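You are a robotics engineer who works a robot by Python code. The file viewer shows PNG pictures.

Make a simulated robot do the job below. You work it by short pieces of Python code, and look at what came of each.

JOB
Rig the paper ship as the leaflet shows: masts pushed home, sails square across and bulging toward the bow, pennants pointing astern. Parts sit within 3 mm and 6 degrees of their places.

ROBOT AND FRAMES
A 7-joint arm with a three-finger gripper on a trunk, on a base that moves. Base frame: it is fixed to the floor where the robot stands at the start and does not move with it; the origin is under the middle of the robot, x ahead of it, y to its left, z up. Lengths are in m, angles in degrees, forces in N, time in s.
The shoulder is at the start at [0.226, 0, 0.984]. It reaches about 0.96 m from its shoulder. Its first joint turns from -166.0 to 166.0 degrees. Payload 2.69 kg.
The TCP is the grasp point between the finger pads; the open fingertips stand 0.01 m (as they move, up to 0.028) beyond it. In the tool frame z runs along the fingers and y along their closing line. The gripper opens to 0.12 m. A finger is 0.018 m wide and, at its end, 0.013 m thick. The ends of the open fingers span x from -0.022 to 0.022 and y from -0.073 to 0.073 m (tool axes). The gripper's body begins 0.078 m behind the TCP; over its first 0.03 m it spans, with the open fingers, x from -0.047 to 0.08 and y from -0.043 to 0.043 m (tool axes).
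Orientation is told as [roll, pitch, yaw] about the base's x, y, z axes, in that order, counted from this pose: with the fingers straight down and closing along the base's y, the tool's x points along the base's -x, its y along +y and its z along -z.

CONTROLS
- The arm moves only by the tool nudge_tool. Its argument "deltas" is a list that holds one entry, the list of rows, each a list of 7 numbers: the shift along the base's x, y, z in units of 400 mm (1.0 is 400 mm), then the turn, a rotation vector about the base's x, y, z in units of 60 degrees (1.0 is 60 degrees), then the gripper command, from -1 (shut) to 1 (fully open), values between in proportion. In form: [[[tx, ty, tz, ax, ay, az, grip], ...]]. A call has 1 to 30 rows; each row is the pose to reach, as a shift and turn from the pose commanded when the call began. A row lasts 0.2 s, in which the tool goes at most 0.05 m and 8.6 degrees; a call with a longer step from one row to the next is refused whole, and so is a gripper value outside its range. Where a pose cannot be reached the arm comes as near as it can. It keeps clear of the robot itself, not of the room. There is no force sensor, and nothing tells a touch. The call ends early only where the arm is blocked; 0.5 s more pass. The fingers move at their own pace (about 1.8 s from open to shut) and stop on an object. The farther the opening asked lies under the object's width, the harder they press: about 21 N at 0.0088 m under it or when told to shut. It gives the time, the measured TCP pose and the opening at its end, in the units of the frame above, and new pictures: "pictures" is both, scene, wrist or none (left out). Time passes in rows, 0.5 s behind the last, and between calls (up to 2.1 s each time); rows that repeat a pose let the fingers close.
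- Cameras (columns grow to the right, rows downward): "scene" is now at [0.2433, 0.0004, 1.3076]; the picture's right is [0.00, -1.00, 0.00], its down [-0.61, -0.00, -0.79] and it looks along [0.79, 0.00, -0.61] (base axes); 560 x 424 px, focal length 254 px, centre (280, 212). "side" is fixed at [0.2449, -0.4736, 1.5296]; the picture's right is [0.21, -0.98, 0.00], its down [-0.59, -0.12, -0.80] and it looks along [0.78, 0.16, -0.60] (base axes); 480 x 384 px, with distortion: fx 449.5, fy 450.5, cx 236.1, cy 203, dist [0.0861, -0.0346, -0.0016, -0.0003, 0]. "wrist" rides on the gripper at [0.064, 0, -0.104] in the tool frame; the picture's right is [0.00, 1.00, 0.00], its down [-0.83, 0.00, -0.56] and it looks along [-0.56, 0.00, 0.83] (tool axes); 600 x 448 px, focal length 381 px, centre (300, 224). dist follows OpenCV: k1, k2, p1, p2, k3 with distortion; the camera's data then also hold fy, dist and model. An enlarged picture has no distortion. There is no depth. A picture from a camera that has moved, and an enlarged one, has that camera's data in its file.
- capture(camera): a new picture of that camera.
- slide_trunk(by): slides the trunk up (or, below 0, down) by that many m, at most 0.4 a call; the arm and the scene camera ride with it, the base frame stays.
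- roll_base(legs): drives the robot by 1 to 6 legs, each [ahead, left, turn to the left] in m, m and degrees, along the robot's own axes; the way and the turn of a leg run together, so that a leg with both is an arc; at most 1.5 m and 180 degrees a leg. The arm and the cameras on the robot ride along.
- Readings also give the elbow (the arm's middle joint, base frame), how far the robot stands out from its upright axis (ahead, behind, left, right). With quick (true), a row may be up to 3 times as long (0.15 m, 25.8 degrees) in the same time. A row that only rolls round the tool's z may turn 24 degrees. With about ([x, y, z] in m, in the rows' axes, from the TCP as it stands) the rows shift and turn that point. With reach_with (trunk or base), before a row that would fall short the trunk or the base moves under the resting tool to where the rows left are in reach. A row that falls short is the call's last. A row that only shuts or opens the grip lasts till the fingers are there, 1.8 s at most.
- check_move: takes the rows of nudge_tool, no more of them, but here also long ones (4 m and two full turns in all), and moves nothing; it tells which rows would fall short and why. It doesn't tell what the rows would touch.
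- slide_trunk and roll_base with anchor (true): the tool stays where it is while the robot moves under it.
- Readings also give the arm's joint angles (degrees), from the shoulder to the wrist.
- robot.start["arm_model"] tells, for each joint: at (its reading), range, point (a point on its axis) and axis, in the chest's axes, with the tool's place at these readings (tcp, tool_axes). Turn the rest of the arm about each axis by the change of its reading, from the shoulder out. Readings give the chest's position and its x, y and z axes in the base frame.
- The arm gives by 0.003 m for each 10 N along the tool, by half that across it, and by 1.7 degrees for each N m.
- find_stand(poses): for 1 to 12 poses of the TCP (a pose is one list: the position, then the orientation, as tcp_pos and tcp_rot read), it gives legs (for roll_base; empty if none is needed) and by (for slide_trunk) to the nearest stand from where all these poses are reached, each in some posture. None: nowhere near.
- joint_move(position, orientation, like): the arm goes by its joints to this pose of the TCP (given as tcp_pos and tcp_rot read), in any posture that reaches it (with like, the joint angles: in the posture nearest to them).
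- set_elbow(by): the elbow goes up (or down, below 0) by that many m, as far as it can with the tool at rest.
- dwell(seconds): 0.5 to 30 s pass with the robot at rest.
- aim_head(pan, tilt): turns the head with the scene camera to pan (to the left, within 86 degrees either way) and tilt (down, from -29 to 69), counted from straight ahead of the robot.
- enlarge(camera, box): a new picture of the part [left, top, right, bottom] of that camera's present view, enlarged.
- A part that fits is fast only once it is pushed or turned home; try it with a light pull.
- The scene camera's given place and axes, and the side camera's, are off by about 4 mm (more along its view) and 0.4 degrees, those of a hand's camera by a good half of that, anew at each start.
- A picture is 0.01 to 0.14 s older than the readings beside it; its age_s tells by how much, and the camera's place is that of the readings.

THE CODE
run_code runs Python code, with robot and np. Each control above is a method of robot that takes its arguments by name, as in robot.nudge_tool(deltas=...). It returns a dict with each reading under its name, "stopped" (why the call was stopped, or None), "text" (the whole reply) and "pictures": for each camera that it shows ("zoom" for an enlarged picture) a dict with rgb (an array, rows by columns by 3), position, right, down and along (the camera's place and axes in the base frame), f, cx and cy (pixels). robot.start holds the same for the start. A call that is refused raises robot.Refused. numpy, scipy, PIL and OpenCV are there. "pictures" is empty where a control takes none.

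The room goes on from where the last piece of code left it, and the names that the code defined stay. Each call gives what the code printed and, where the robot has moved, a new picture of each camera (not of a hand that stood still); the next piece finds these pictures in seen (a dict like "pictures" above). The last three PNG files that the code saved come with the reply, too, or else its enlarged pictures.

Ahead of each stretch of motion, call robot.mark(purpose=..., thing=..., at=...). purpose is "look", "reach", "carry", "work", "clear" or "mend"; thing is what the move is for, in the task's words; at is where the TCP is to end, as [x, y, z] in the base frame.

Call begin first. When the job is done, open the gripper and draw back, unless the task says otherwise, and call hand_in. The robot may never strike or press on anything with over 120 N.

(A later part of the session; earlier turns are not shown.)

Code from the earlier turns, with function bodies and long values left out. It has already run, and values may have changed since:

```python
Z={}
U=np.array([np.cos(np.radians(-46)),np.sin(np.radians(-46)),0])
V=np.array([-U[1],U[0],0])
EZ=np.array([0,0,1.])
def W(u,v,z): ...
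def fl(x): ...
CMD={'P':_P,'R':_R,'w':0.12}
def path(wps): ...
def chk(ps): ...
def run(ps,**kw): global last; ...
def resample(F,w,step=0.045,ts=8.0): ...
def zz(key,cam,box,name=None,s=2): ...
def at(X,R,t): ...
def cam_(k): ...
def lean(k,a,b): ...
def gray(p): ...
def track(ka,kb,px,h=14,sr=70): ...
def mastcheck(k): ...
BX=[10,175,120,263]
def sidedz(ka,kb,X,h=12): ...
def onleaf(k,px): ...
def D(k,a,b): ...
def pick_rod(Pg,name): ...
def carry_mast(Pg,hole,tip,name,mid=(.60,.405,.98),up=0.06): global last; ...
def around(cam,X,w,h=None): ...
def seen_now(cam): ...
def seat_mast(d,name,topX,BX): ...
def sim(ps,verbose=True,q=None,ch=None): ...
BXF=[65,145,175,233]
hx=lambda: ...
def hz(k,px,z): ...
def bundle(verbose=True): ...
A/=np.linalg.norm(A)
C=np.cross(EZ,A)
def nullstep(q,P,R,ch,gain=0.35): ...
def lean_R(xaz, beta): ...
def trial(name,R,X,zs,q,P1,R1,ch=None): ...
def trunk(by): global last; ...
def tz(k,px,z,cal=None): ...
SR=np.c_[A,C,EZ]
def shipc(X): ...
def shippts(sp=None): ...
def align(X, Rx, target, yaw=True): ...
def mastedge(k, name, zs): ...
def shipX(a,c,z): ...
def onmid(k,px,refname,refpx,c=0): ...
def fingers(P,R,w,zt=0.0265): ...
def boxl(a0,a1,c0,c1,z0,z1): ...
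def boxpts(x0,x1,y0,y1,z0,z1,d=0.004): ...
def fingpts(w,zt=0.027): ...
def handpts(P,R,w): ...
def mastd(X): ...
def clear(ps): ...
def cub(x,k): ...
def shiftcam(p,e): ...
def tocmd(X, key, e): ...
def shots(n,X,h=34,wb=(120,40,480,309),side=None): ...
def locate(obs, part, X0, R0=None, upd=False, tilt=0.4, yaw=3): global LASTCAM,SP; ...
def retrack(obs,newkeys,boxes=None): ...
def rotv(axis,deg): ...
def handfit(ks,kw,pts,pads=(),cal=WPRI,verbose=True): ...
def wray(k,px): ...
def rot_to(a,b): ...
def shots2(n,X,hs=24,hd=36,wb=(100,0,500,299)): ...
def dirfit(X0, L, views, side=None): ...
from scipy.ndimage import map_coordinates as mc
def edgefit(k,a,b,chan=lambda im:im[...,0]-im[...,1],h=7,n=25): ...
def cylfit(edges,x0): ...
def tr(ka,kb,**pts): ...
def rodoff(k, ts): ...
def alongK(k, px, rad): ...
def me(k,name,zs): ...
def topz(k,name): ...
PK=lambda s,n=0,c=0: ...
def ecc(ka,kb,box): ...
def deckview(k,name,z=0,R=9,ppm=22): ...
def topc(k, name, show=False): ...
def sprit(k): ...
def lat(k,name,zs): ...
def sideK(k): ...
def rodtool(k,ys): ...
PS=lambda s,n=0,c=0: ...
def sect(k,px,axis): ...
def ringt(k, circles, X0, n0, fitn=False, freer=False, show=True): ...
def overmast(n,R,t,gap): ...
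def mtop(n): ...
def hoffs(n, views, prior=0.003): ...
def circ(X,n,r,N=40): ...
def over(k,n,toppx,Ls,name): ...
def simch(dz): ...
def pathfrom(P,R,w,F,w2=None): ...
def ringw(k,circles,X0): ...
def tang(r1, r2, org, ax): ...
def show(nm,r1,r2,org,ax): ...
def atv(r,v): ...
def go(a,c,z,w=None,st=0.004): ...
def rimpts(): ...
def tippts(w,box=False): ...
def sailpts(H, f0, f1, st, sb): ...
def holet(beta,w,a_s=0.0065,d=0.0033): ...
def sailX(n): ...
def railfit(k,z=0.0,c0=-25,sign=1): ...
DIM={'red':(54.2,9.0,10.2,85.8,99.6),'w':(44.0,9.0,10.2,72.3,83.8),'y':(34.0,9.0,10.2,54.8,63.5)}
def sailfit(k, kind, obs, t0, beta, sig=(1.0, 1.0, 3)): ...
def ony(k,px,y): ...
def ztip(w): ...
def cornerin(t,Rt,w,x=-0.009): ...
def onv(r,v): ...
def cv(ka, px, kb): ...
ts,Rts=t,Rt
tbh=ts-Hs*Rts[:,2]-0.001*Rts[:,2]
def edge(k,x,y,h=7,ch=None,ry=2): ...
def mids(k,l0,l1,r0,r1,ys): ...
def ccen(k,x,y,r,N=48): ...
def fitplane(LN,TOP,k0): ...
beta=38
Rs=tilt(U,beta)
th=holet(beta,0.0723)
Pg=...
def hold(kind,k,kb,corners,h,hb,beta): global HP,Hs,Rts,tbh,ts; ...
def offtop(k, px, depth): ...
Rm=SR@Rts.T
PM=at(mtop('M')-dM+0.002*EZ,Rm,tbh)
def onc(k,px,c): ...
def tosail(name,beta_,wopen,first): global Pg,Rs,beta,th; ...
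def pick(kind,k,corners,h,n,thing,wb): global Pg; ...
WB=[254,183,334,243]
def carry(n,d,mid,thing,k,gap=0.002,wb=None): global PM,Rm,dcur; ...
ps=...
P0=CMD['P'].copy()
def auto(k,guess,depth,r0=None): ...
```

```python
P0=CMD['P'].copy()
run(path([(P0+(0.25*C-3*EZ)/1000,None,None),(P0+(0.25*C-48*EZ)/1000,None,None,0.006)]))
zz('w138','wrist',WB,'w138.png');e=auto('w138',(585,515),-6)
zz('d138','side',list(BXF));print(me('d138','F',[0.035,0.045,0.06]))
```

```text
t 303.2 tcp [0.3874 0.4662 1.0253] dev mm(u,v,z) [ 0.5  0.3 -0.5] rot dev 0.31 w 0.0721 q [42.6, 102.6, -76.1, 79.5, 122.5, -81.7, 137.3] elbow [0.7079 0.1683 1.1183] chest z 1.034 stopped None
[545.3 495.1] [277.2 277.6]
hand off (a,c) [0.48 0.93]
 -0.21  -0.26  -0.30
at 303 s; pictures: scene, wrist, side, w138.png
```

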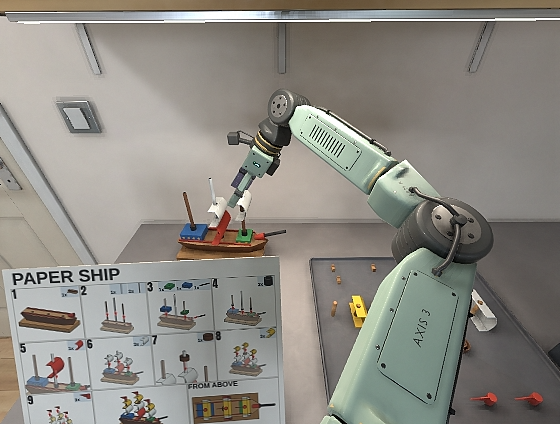

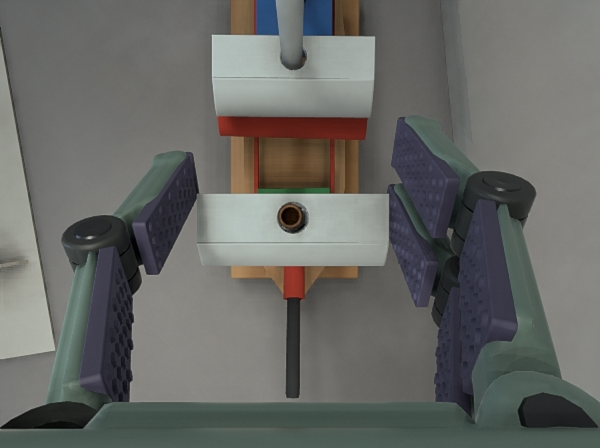

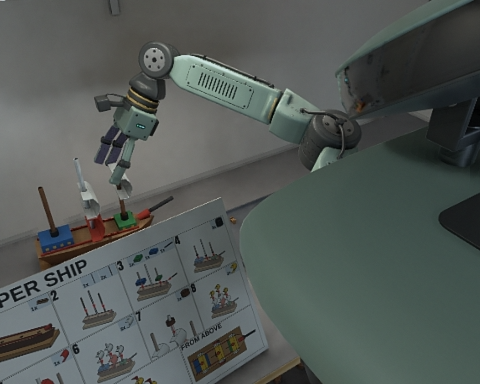

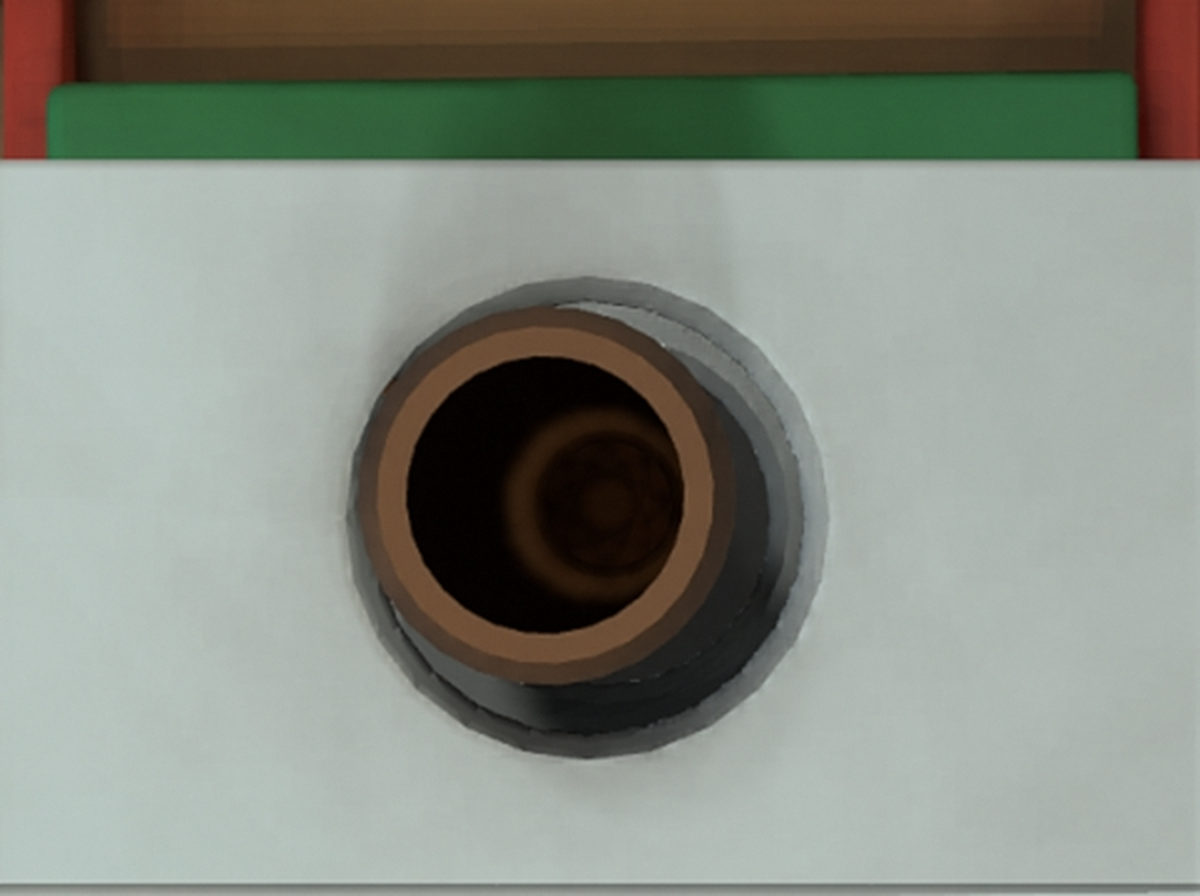

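```python
robot.mark(purpose='clear',thing='white sail',at=fl(CMD['P']+0.03*EZ))
run(path([(CMD['P']+(-0.2*A-0.6*C)/1000,None,None),(None,None,0.082)]))
zz('w139','wrist',[150,110,450,334],'w139.png')
zz('d139','side',list(BXF),'d139.png');print(me('d139','F',[0.09,0.11,0.135]),topc('d139','F'))
```

```text
t 303.8 tcp [0.3869 0.4662 1.0261] dev mm(u,v,z) [0.3 0.8 0.3] rot dev 0.31 w 0.0819 q [42.6, 102.6, -76.0, 79.6, 122.5, -81.7, 137.4] elbow [0.7079 0.1683 1.1183] chest z 1.034 stopped None
 -0.39  -0.42    -   None
at 304 s; pictures: scene, wrist, side, w139.png, d139.png
```

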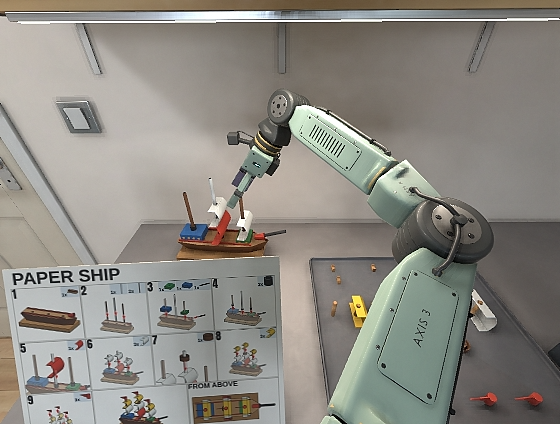

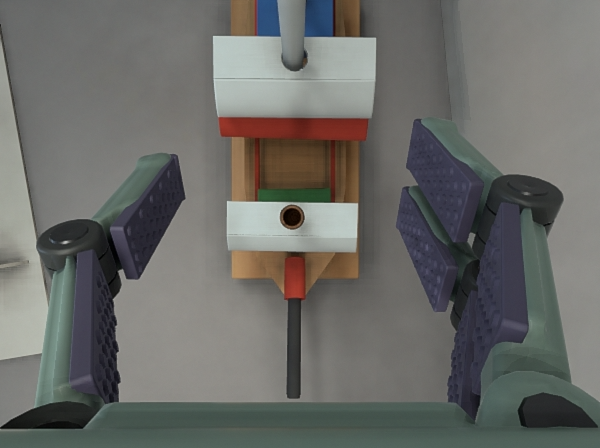

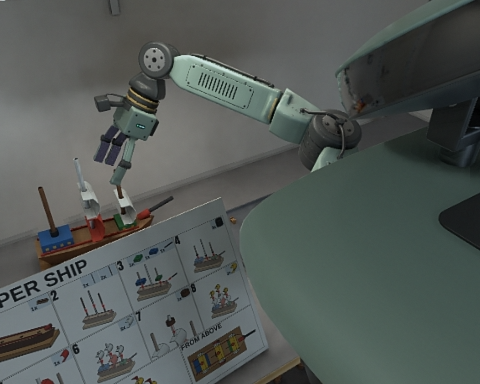

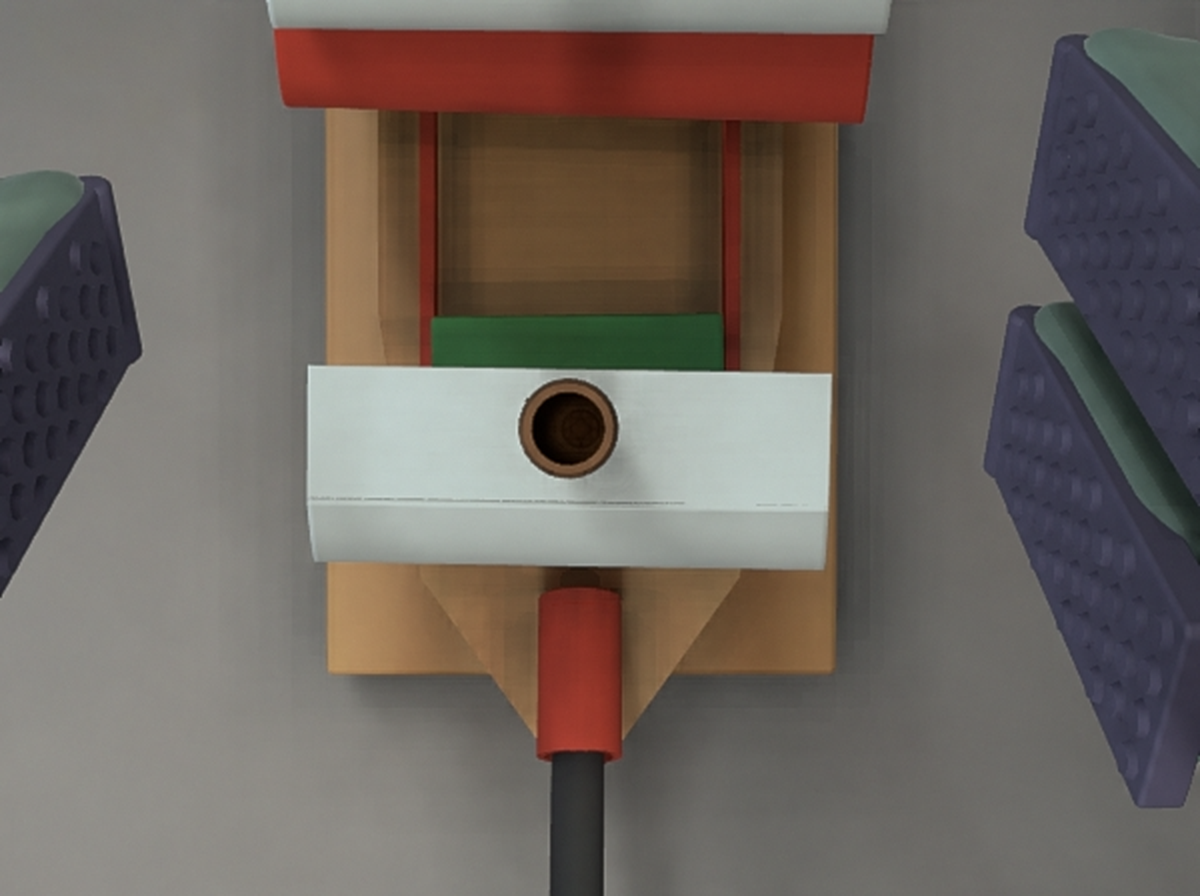

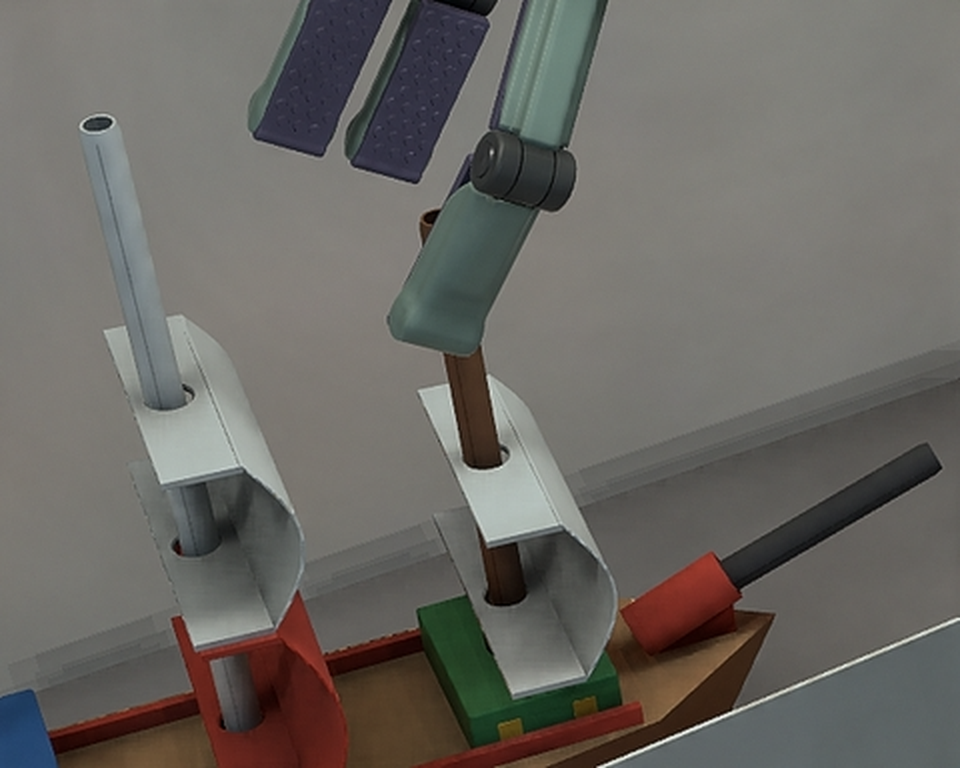

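```python
P0,R0_=CMD['P'].copy(),CMD['R'].copy()
ps=tosail('w3',26,0.082,[(P0+0.028*EZ+0.03*A,R0_),(W(0.55,0.42,1.04),R0_)])
robot.mark(purpose='reach',thing='white sail',at=fl(Pg))
run(ps)
zz('w140','wrist',[120,90,480,359],'w140.png')
zz('d140','side',list(BXF));print([topc('d140',n) for n in 'MF'])
print([track(k,'d140',(905,470),h=18,sr=30) for k in ('d111','d139')],[track(k,'d140',(670,610),h=18,sr=30) for k in ('d111','d139')])
```

```text
sim: n 18 q [  85.   95.  -90.   58.  118. -104.   66.] elbow [ 0.8511 -0.0487  1.0653] min elbow z 1.065 leaf 0.196 err 0.0000 wrist top 1.251 margin 6
hand: leaflet 0.172 masts mm {'A': np.float64(150.1), 'M': np.float64(74.1), 'F': np.float64(44.1)} lowest z 0.8369
every row is in reach
t 307.8 tcp [0.9404 0.2553 0.8703] dev mm(u,v,z) [-2.  -0.4 -0.5] rot dev 0.28 w 0.0819 q [85.5, 92.9, -86.8, 58.7, 114.8, -105.0, 67.7] elbow [ 0.8535 -0.0512  1.0563] chest z 1.0338 stopped None
[(-0.65, -0.2), (-0.46, 0.47)]
[(array([0.3299, 1.9989]), np.float32(0.9949159)), (array([0.4358, 0.3462]), np.float32(0.9908584))] [(array([ 9.9407, -6.0257]), np.float32(0.9706684)), (array([-0.7079, -0.3317]), np.float32(0.996458))]
at 308 s; pictures: scene, wrist, side, w140.png
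```

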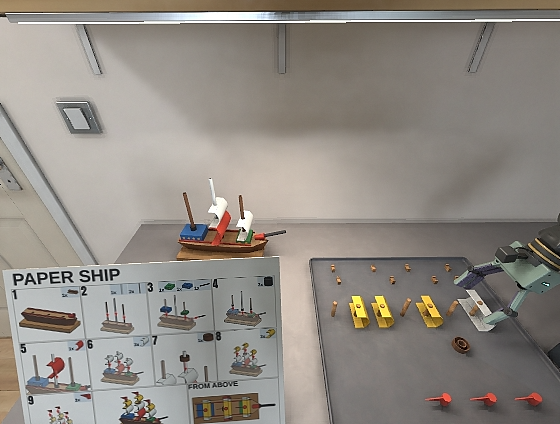

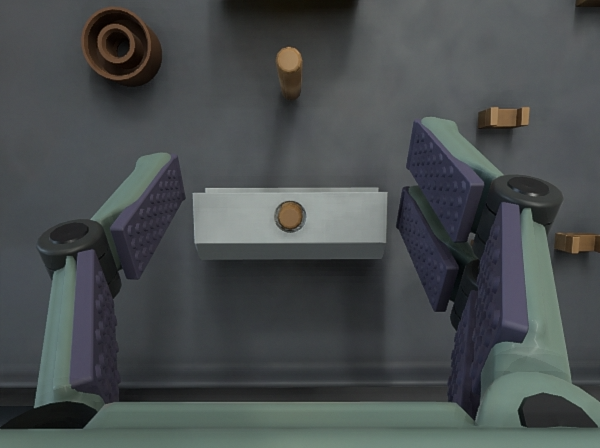

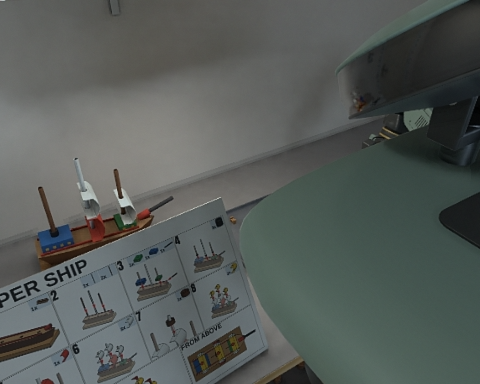

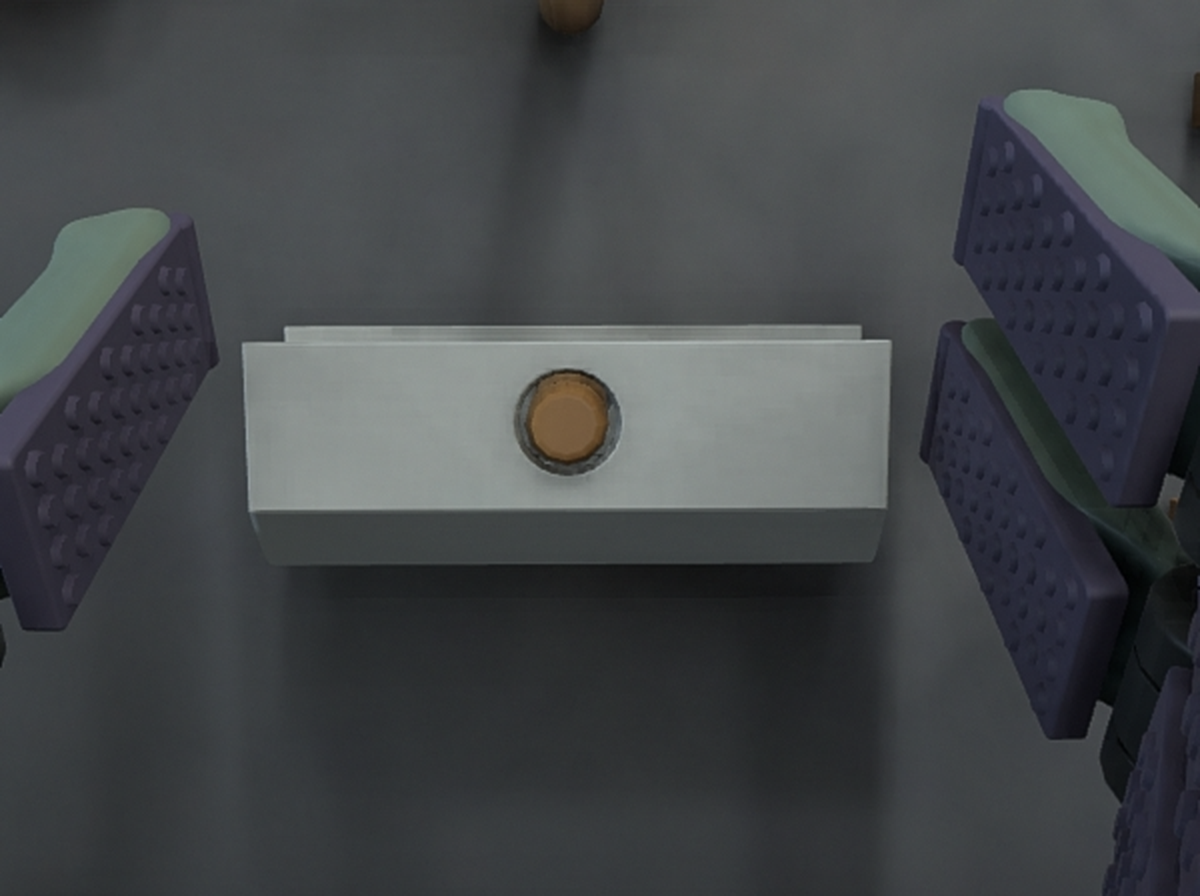

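```python
pick('w','w140',[(243,343),(891,340),(249,511),(886,508)],(568,422),141,'white sail',WB)
def tipfit(k):
    # bowsprit's outline on the ship's centre plane: lower and upper edge heights at a=150,175 and the end's place
    c=cam_(k);im=Z[k]['rgb'].astype('f4').mean(2);o=[]
    def smp(Xs):
        d=np.array(Xs)-c['position'];zc=d@c['along'];return mc(im,[d@c['down']/zc*c['f']+c['cy']-.5,d@c['right']/zc*c['f']+c['cx']-.5],order=1)
    for a in (150,180):
        zs=np.arange(15,60,0.05);v=np.mean([smp([shipX(a+da,0,z+da*0.27) for z in zs]) for da in range(-3,4)],0);g=np.gradient(v)
        w1=np.maximum(-g-0.4*(-g).max(),0);w2=np.maximum(g-0.4*g.max(),0);o.append((w1@zs/w1.sum()+w2@zs/w2.sum())/2)
    s=np.arange(180,205,0.05);v=np.mean([smp([shipX(a,0,o[1]+dz+(a-180)*0.27) for a in s]) for dz in (-1,0,1)],0);g=np.gradient(v);w_=np.maximum(g-0.4*g.max(),0)
    return np.round(o+[w_@s/w_.sum()],2)
for k in ('d84','d85','d86','d87','dtmp','d111','d112f','d138','d139','d140'):
    try:print(k,Z[k]['rd']['clock'],tipfit(k))
    except Exception as e:print(k,e)
```

```text
hole in tool mm [-13.04  -1.34  15.52] roll,pitch,yaw [-0.13  0.05  0.23] res 0.9
[-6.5  1.4 -4.1] [ 0.  -1.   0.8]
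t 308.5 tcp [0.9416 0.2563 0.8711] dev mm(u,v,z) [-0.8  1.3 -0.4] rot dev 0.28 w 0.0722 q [85.7, 93.0, -86.7, 58.9, 114.8, -105.0, 67.8] elbow [ 0.853  -0.0529  1.0563] chest z 1.0338 stopped None
t 309.9 tcp [0.9422 0.2555 0.9274] dev mm(u,v,z) [-0.2  0.6 -0.1] rot dev 0.28 w 0.0722 q [84.4, 96.6, -83.2, 56.1, 116.1, -110.0, 68.9] elbow [ 0.8487 -0.0433  1.0804] chest z 1.0338 stopped None
d84 208.8 [ 25.76  43.23 204.09]
d85 210.2 [ 25.98  39.21 200.82]
d86 211.0 [ 25.99  38.89 200.87]
d87 212.0 [ 24.34  34.63 201.99]
dtmp 216.3 [ 24.3   34.97 191.07]
d111 251.5 [ 24.15  34.75 191.16]
d112f 253.8 [ 24.15  34.75 191.16]
d138 303.2 [ 23.84  34.08 191.46]
d139 303.8 [ 23.84  34.06 191.48]
d140 307.8 [ 23.82  34.04 191.51]
at 310 s; pictures: scene, wrist, side, w141.png, w141b.png
```

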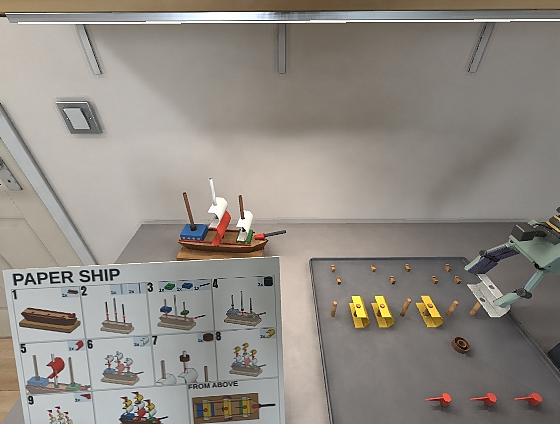

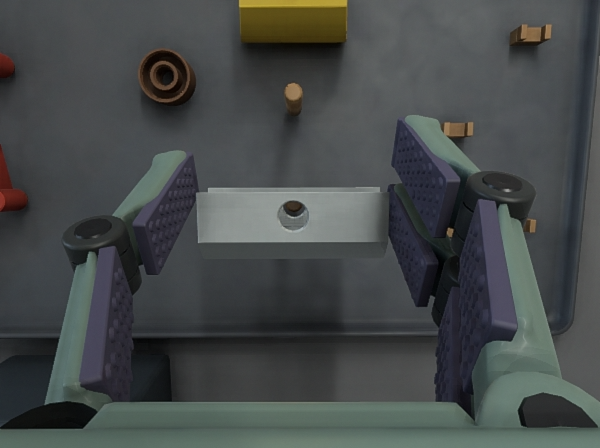

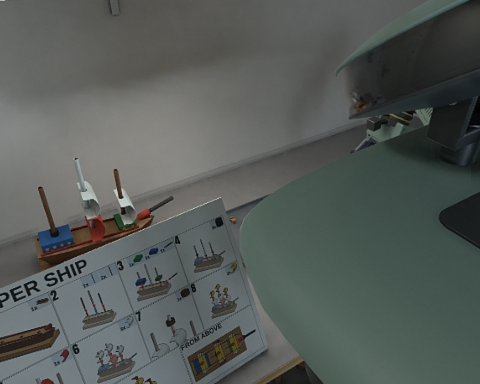

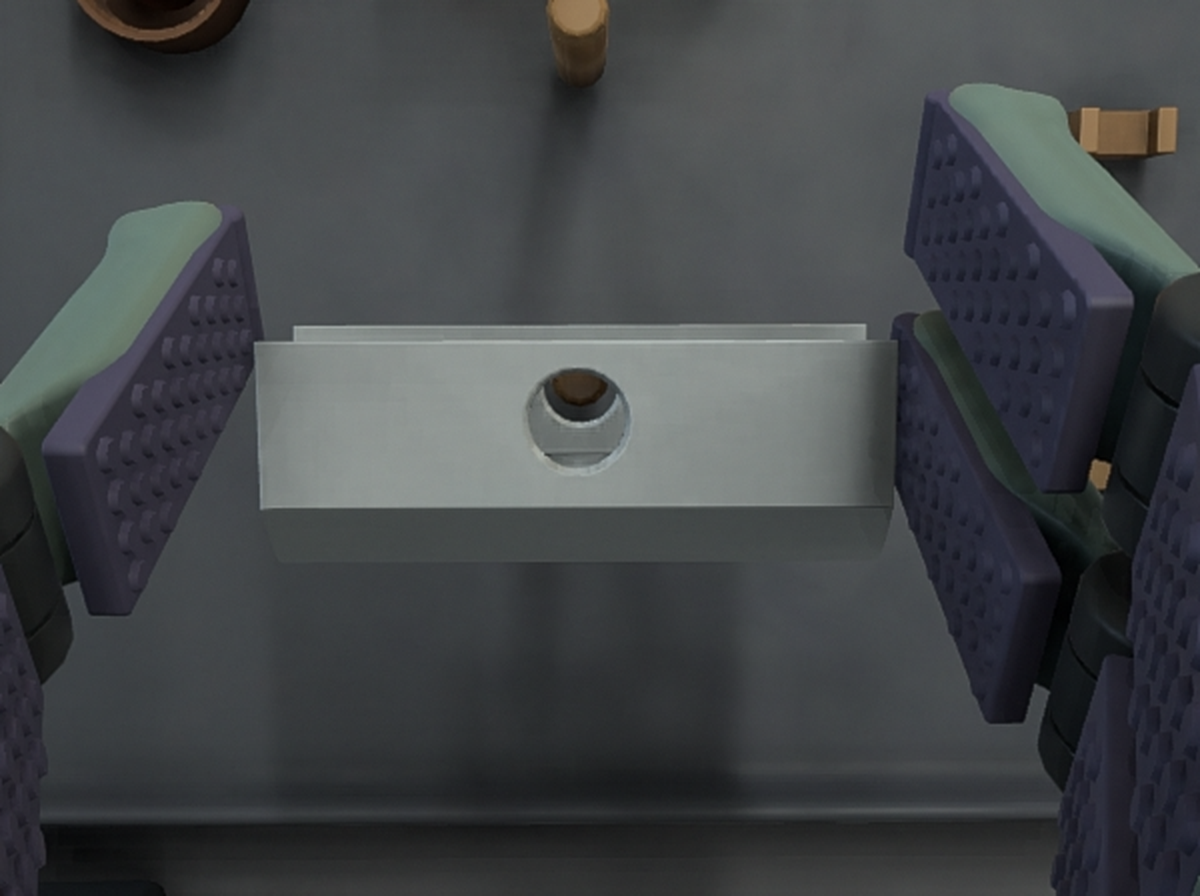

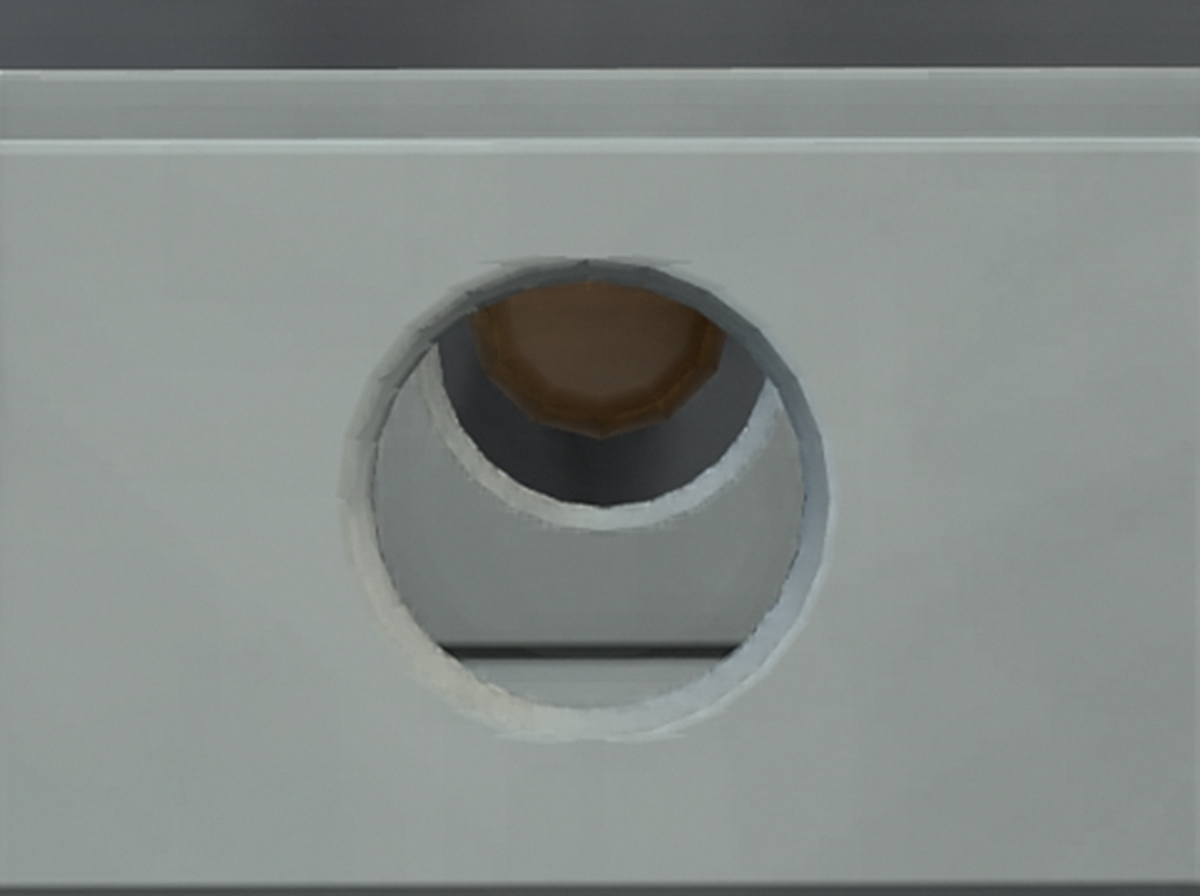

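```python
hold('w','w141','w141b',[(255,343),(896,341),(261,508),(892,506)],(588,496),(604,341),beta)
midA=[lambda P:W(0.64,0.34,1.04),lambda P:P+0.17*A-0.09*C+0.009*EZ,lambda P:P+0.03*A-0.09*C+0.011*EZ,lambda P:P-0.045*C+0.012*EZ]
ps=carry('A',(0.8,-0.9,-2.2),midA,'white sail','w142');chk(ps)
for hh in (-50,-56,-62):
    print(hh,end=' ');clear([(PM+dcur+hh/1000*EZ,Rm,0.082)])
sim(ps+[(PM-0.055*EZ,Rm,0.07)])
```

```text
hole in tool mm [-13.76  -0.36  16.88] roll,pitch,yaw [-0.17  0.23  0.16] res 1.5
sim: n 22 q [ 17. 113. -83.  60. 122. -86. 144.] elbow [0.5628 0.2117 1.1765] min elbow z 1.098 leaf 0.113 err 0.0000 wrist top 1.303 margin 5
hand: leaflet 0.110 masts mm {'A': np.float64(47.6), 'M': np.float64(35.9), 'F': np.float64(57.9)} lowest z 0.9222
[[624, -143, 29], [584, -137, 41], [545, -131, 53], [505, -125, 64], [465, -119, 76], [426, -112, 87], [386, -106, 99], [347, -100, 111], [306, -98, 119], [265, -96, 127], [224, -95, 135], [183, -93, 143], [142, -91, 151], [102, -90, 159], [60, -89, 162], [18, -89, 162], [-23, -89, 163], [-58, -76, 163], [-79, -41, 164], [-79, 1, 161], [-79, 1, 156], [-79, 1, 152]]
every row is in reach
-50 hand: leaflet 0.236 masts mm {'A': np.float64(36.4), 'M': np.float64(30.7), 'F': np.float64(104.3)} lowest z 0.9929
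-56 hand: leaflet 0.236 masts mm {'A': np.float64(36.2), 'M': np.float64(24.7), 'F': np.float64(99.9)} lowest z 0.9869
-62 hand: leaflet 0.237 masts mm {'A': np.float64(36.2), 'M': np.float64(18.7), 'F': np.float64(95.7)} lowest z 0.9809
sim: n 23 q [ 20. 109. -85.  67. 120. -80. 146.] elbow [0.5815 0.2165 1.1537] min elbow z 1.098 leaf 0.107 err 0.0000 wrist top 1.303 margin 5
at 310 s; pictures: scene, wrist, side
```

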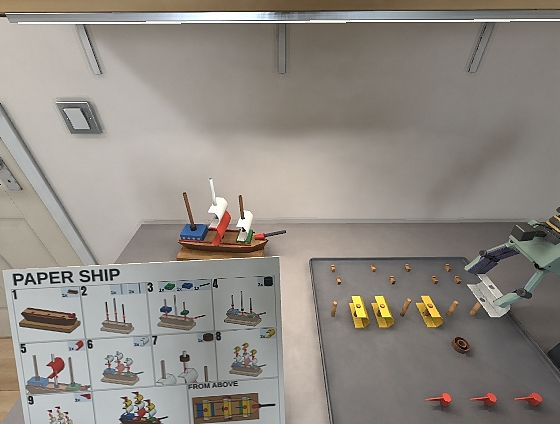

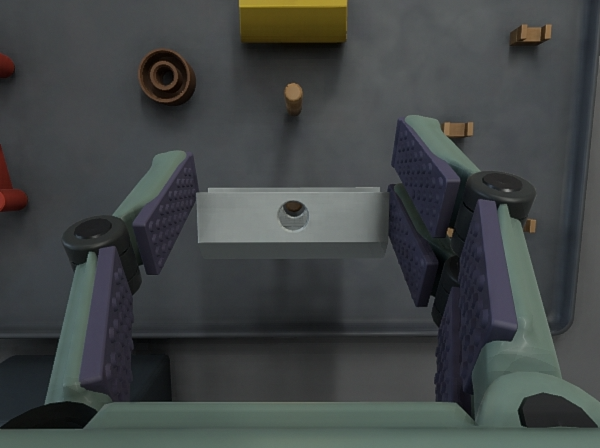

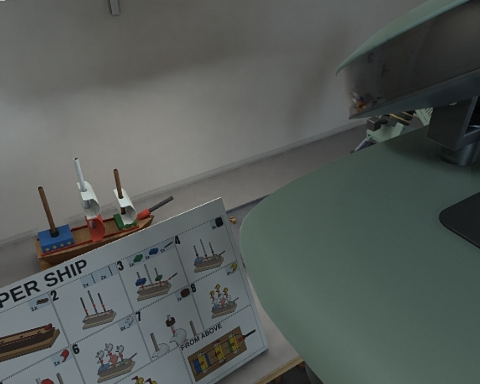

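```python
robot.mark(purpose='carry',thing='white sail',at=fl(PM))
run(ps)
zz('w142','wrist',WB,'w142.png')
zz('d142','side',[0,135,90,207],'d142.png')
```

```text
t 314.8 tcp [0.2347 0.4814 1.0793] dev mm(u,v,z) [-0.1  0.6  0.5] rot dev 0.11 w 0.0722 q [16.9, 110.9, -80.0, 59.7, 119.1, -87.7, 145.1] elbow [0.5622 0.2161 1.1669] chest z 1.0345 stopped None
at 315 s; pictures: scene, wrist, side, w142.png, d142.png
```

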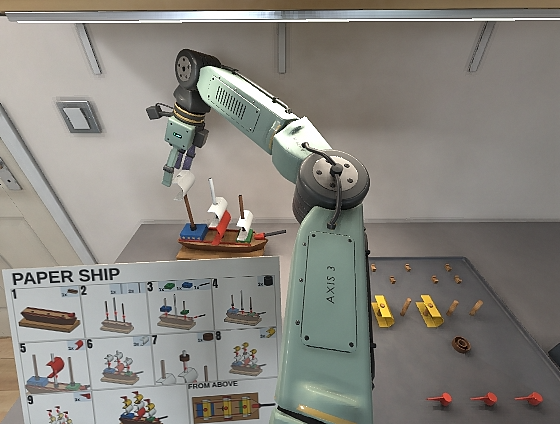

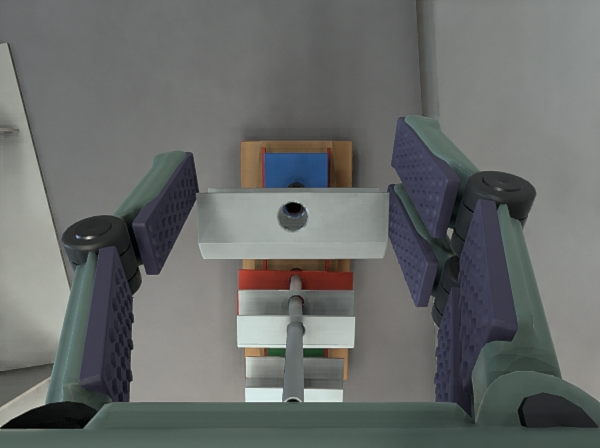

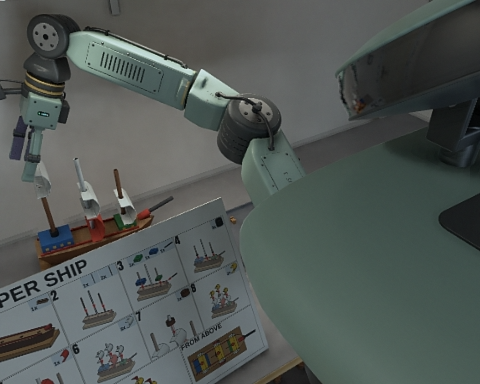

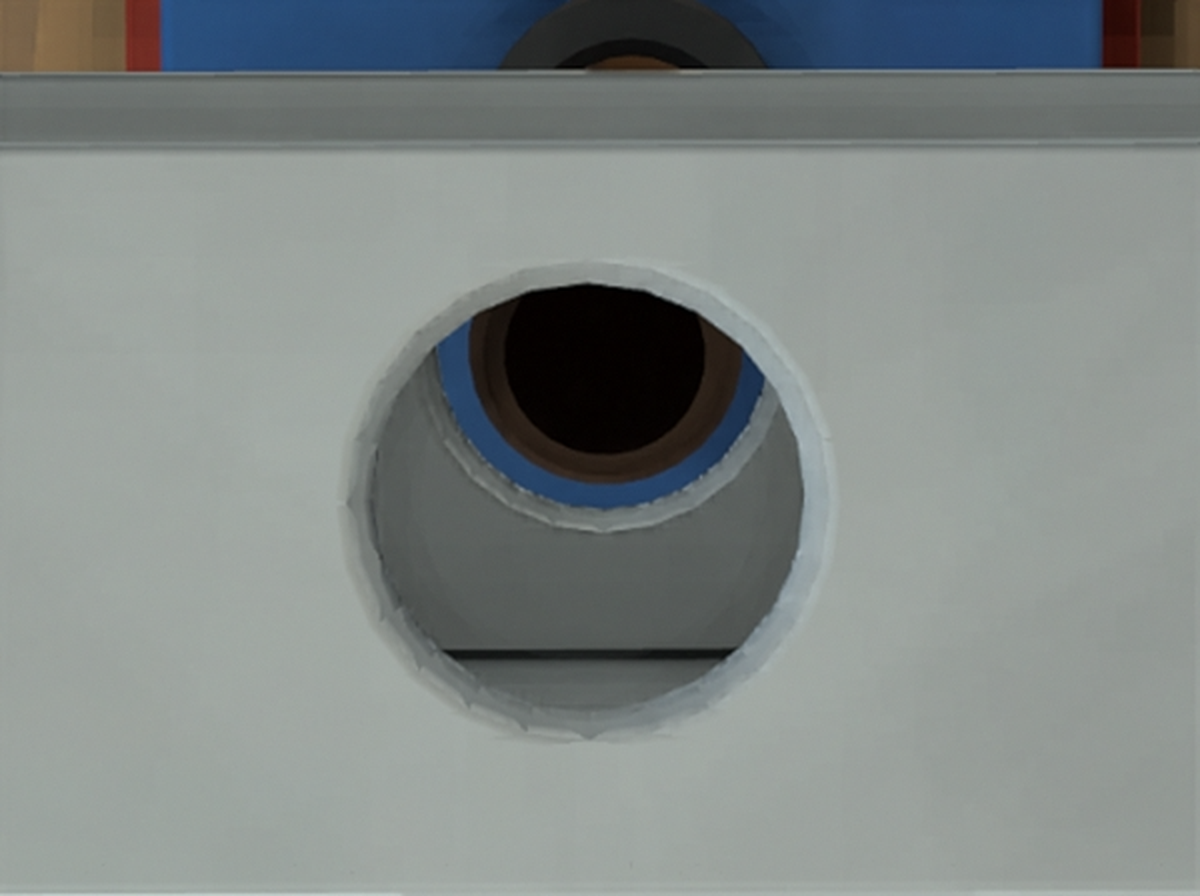

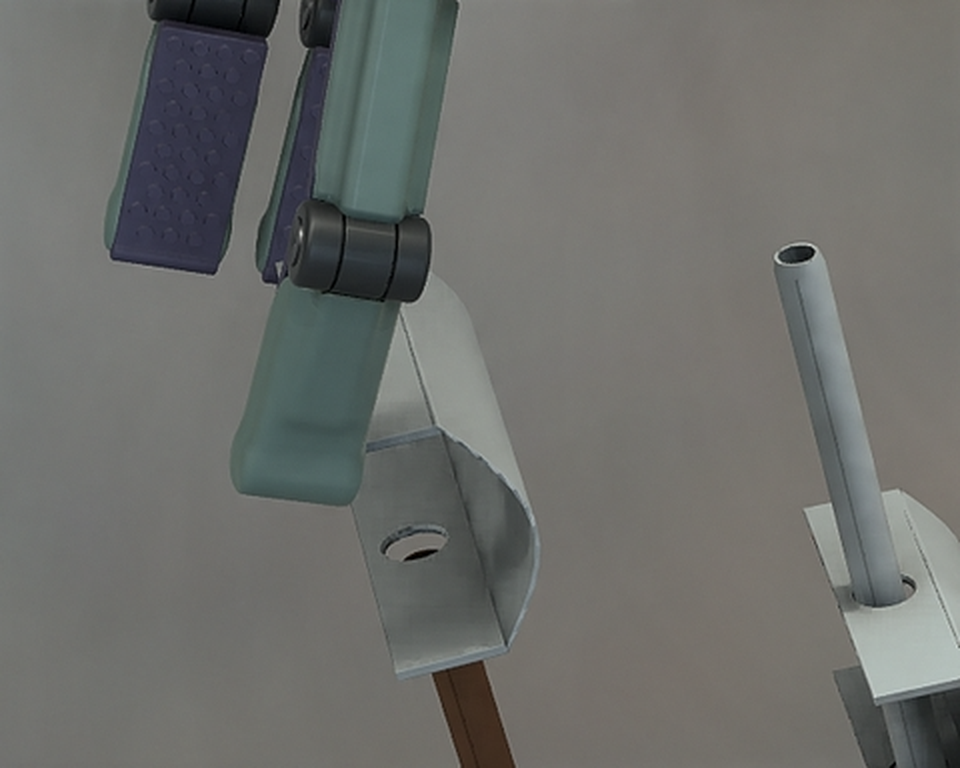

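```python
offtop('w142',(605,352),48)
P0=CMD['P'].copy()
run(path([(P0+(0.4*A-0.1*C-3*EZ)/1000,None,None),(P0+(0.4*A-0.2*C-28*EZ)/1000,None,None,0.005)]))
zz('w143','wrist',WB,'w143.png');e=auto('w143',(596,420),20)
```

```text
hand off (a,c) [-0.73  0.01]
t 316.6 tcp [0.2338 0.481  1.0507] dev mm(u,v,z) [-1.3  0.4 -0.1] rot dev 0.11 w 0.0722 q [18.6, 108.5, -80.3, 63.7, 117.6, -85.3, 146.1] elbow [0.5715 0.2178 1.1506] chest z 1.0345 stopped None
[600.5 421.7] [232.4 234.8]
hand off (a,c) [-0.18 -0.12]
at 317 s; pictures: scene, wrist, side, w143.png
```

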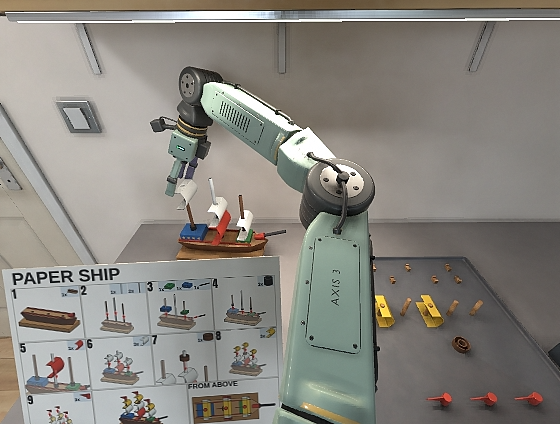

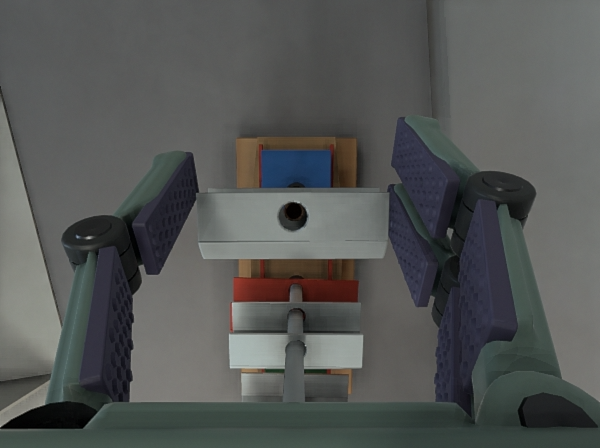

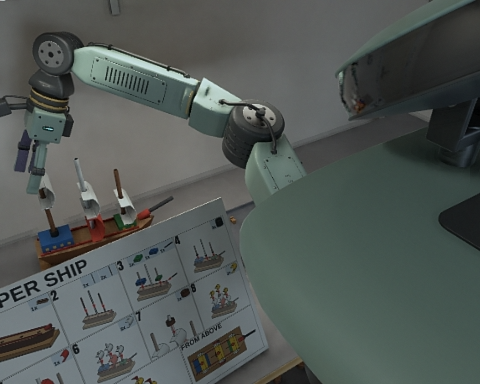

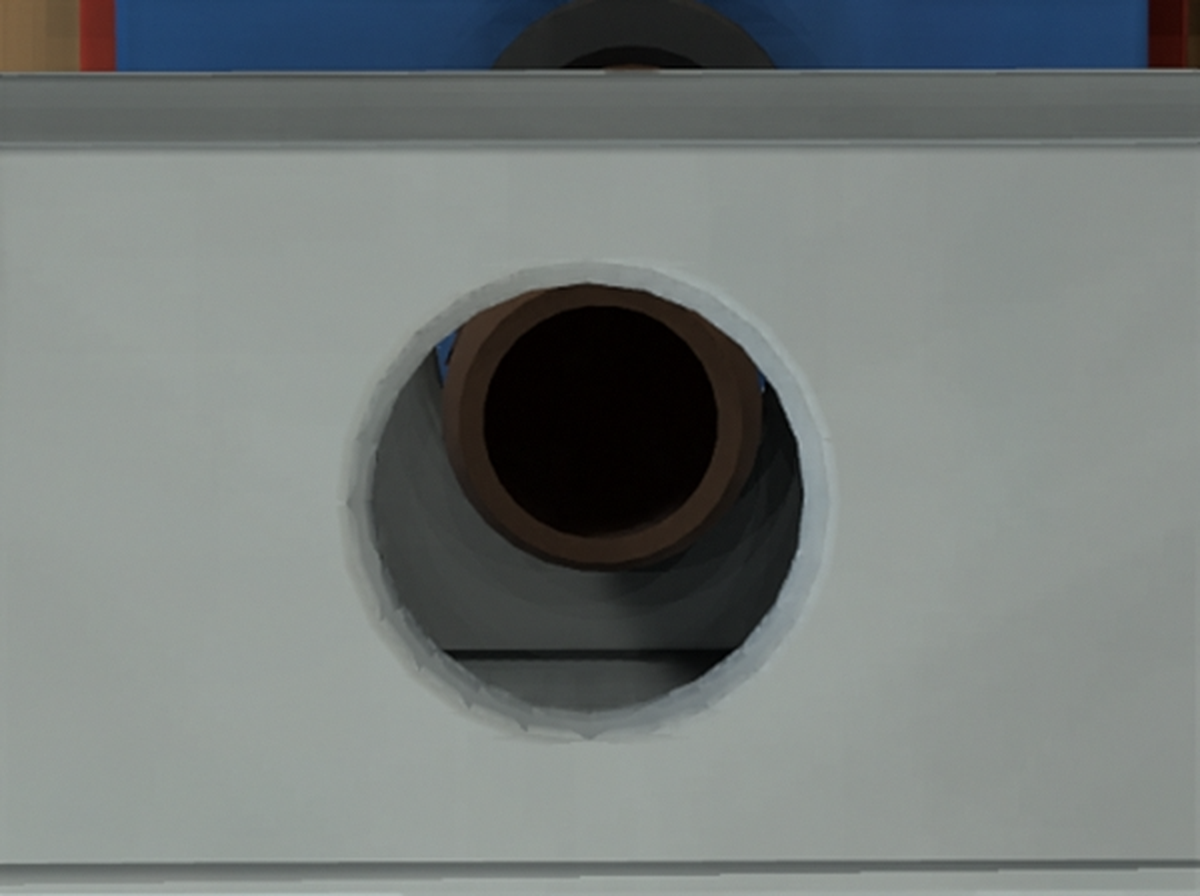

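```python
go(0.05,0,-25,st=0.005)
zz('w144','wrist',WB,'w144.png');e=auto('w144',(586,512),-5)
if np.hypot(*e)<1.3:
    robot.mark(purpose='clear',thing='white sail',at=fl(CMD['P']+0.03*EZ))
    go(0,0,0,w=0.082)
    zz('w145','wrist',[150,100,450,324],'w145.png')
    zz('d145','side',list(BX),'d145.png');print(me('d145','A',[0.10,0.11,0.12]))
```

```text
t 318.2 tcp [0.2347 0.4809 1.0258] dev mm(u,v,z) [-0.4  0.3 -0. ] rot dev 0.11 w 0.0722 q [19.6, 106.4, -80.8, 66.7, 116.1, -83.2, 146.8] elbow [0.5788 0.2201 1.139 ] chest z 1.0345 stopped None
[591.7 544.1] [273.1 275.9]
hand off (a,c) [-0.6  -0.15]
t 318.7 tcp [0.2349 0.4809 1.0259] dev mm(u,v,z) [-0.3  0.4  0.1] rot dev 0.11 w 0.082 q [19.6, 106.4, -80.8, 66.6, 116.1, -83.2, 146.8] elbow [0.5788 0.2201 1.139 ] chest z 1.0345 stopped None
 -0.56  -0.58    -
at 319 s; pictures: scene, wrist, side, w144.png, w145.png, d145.png
```

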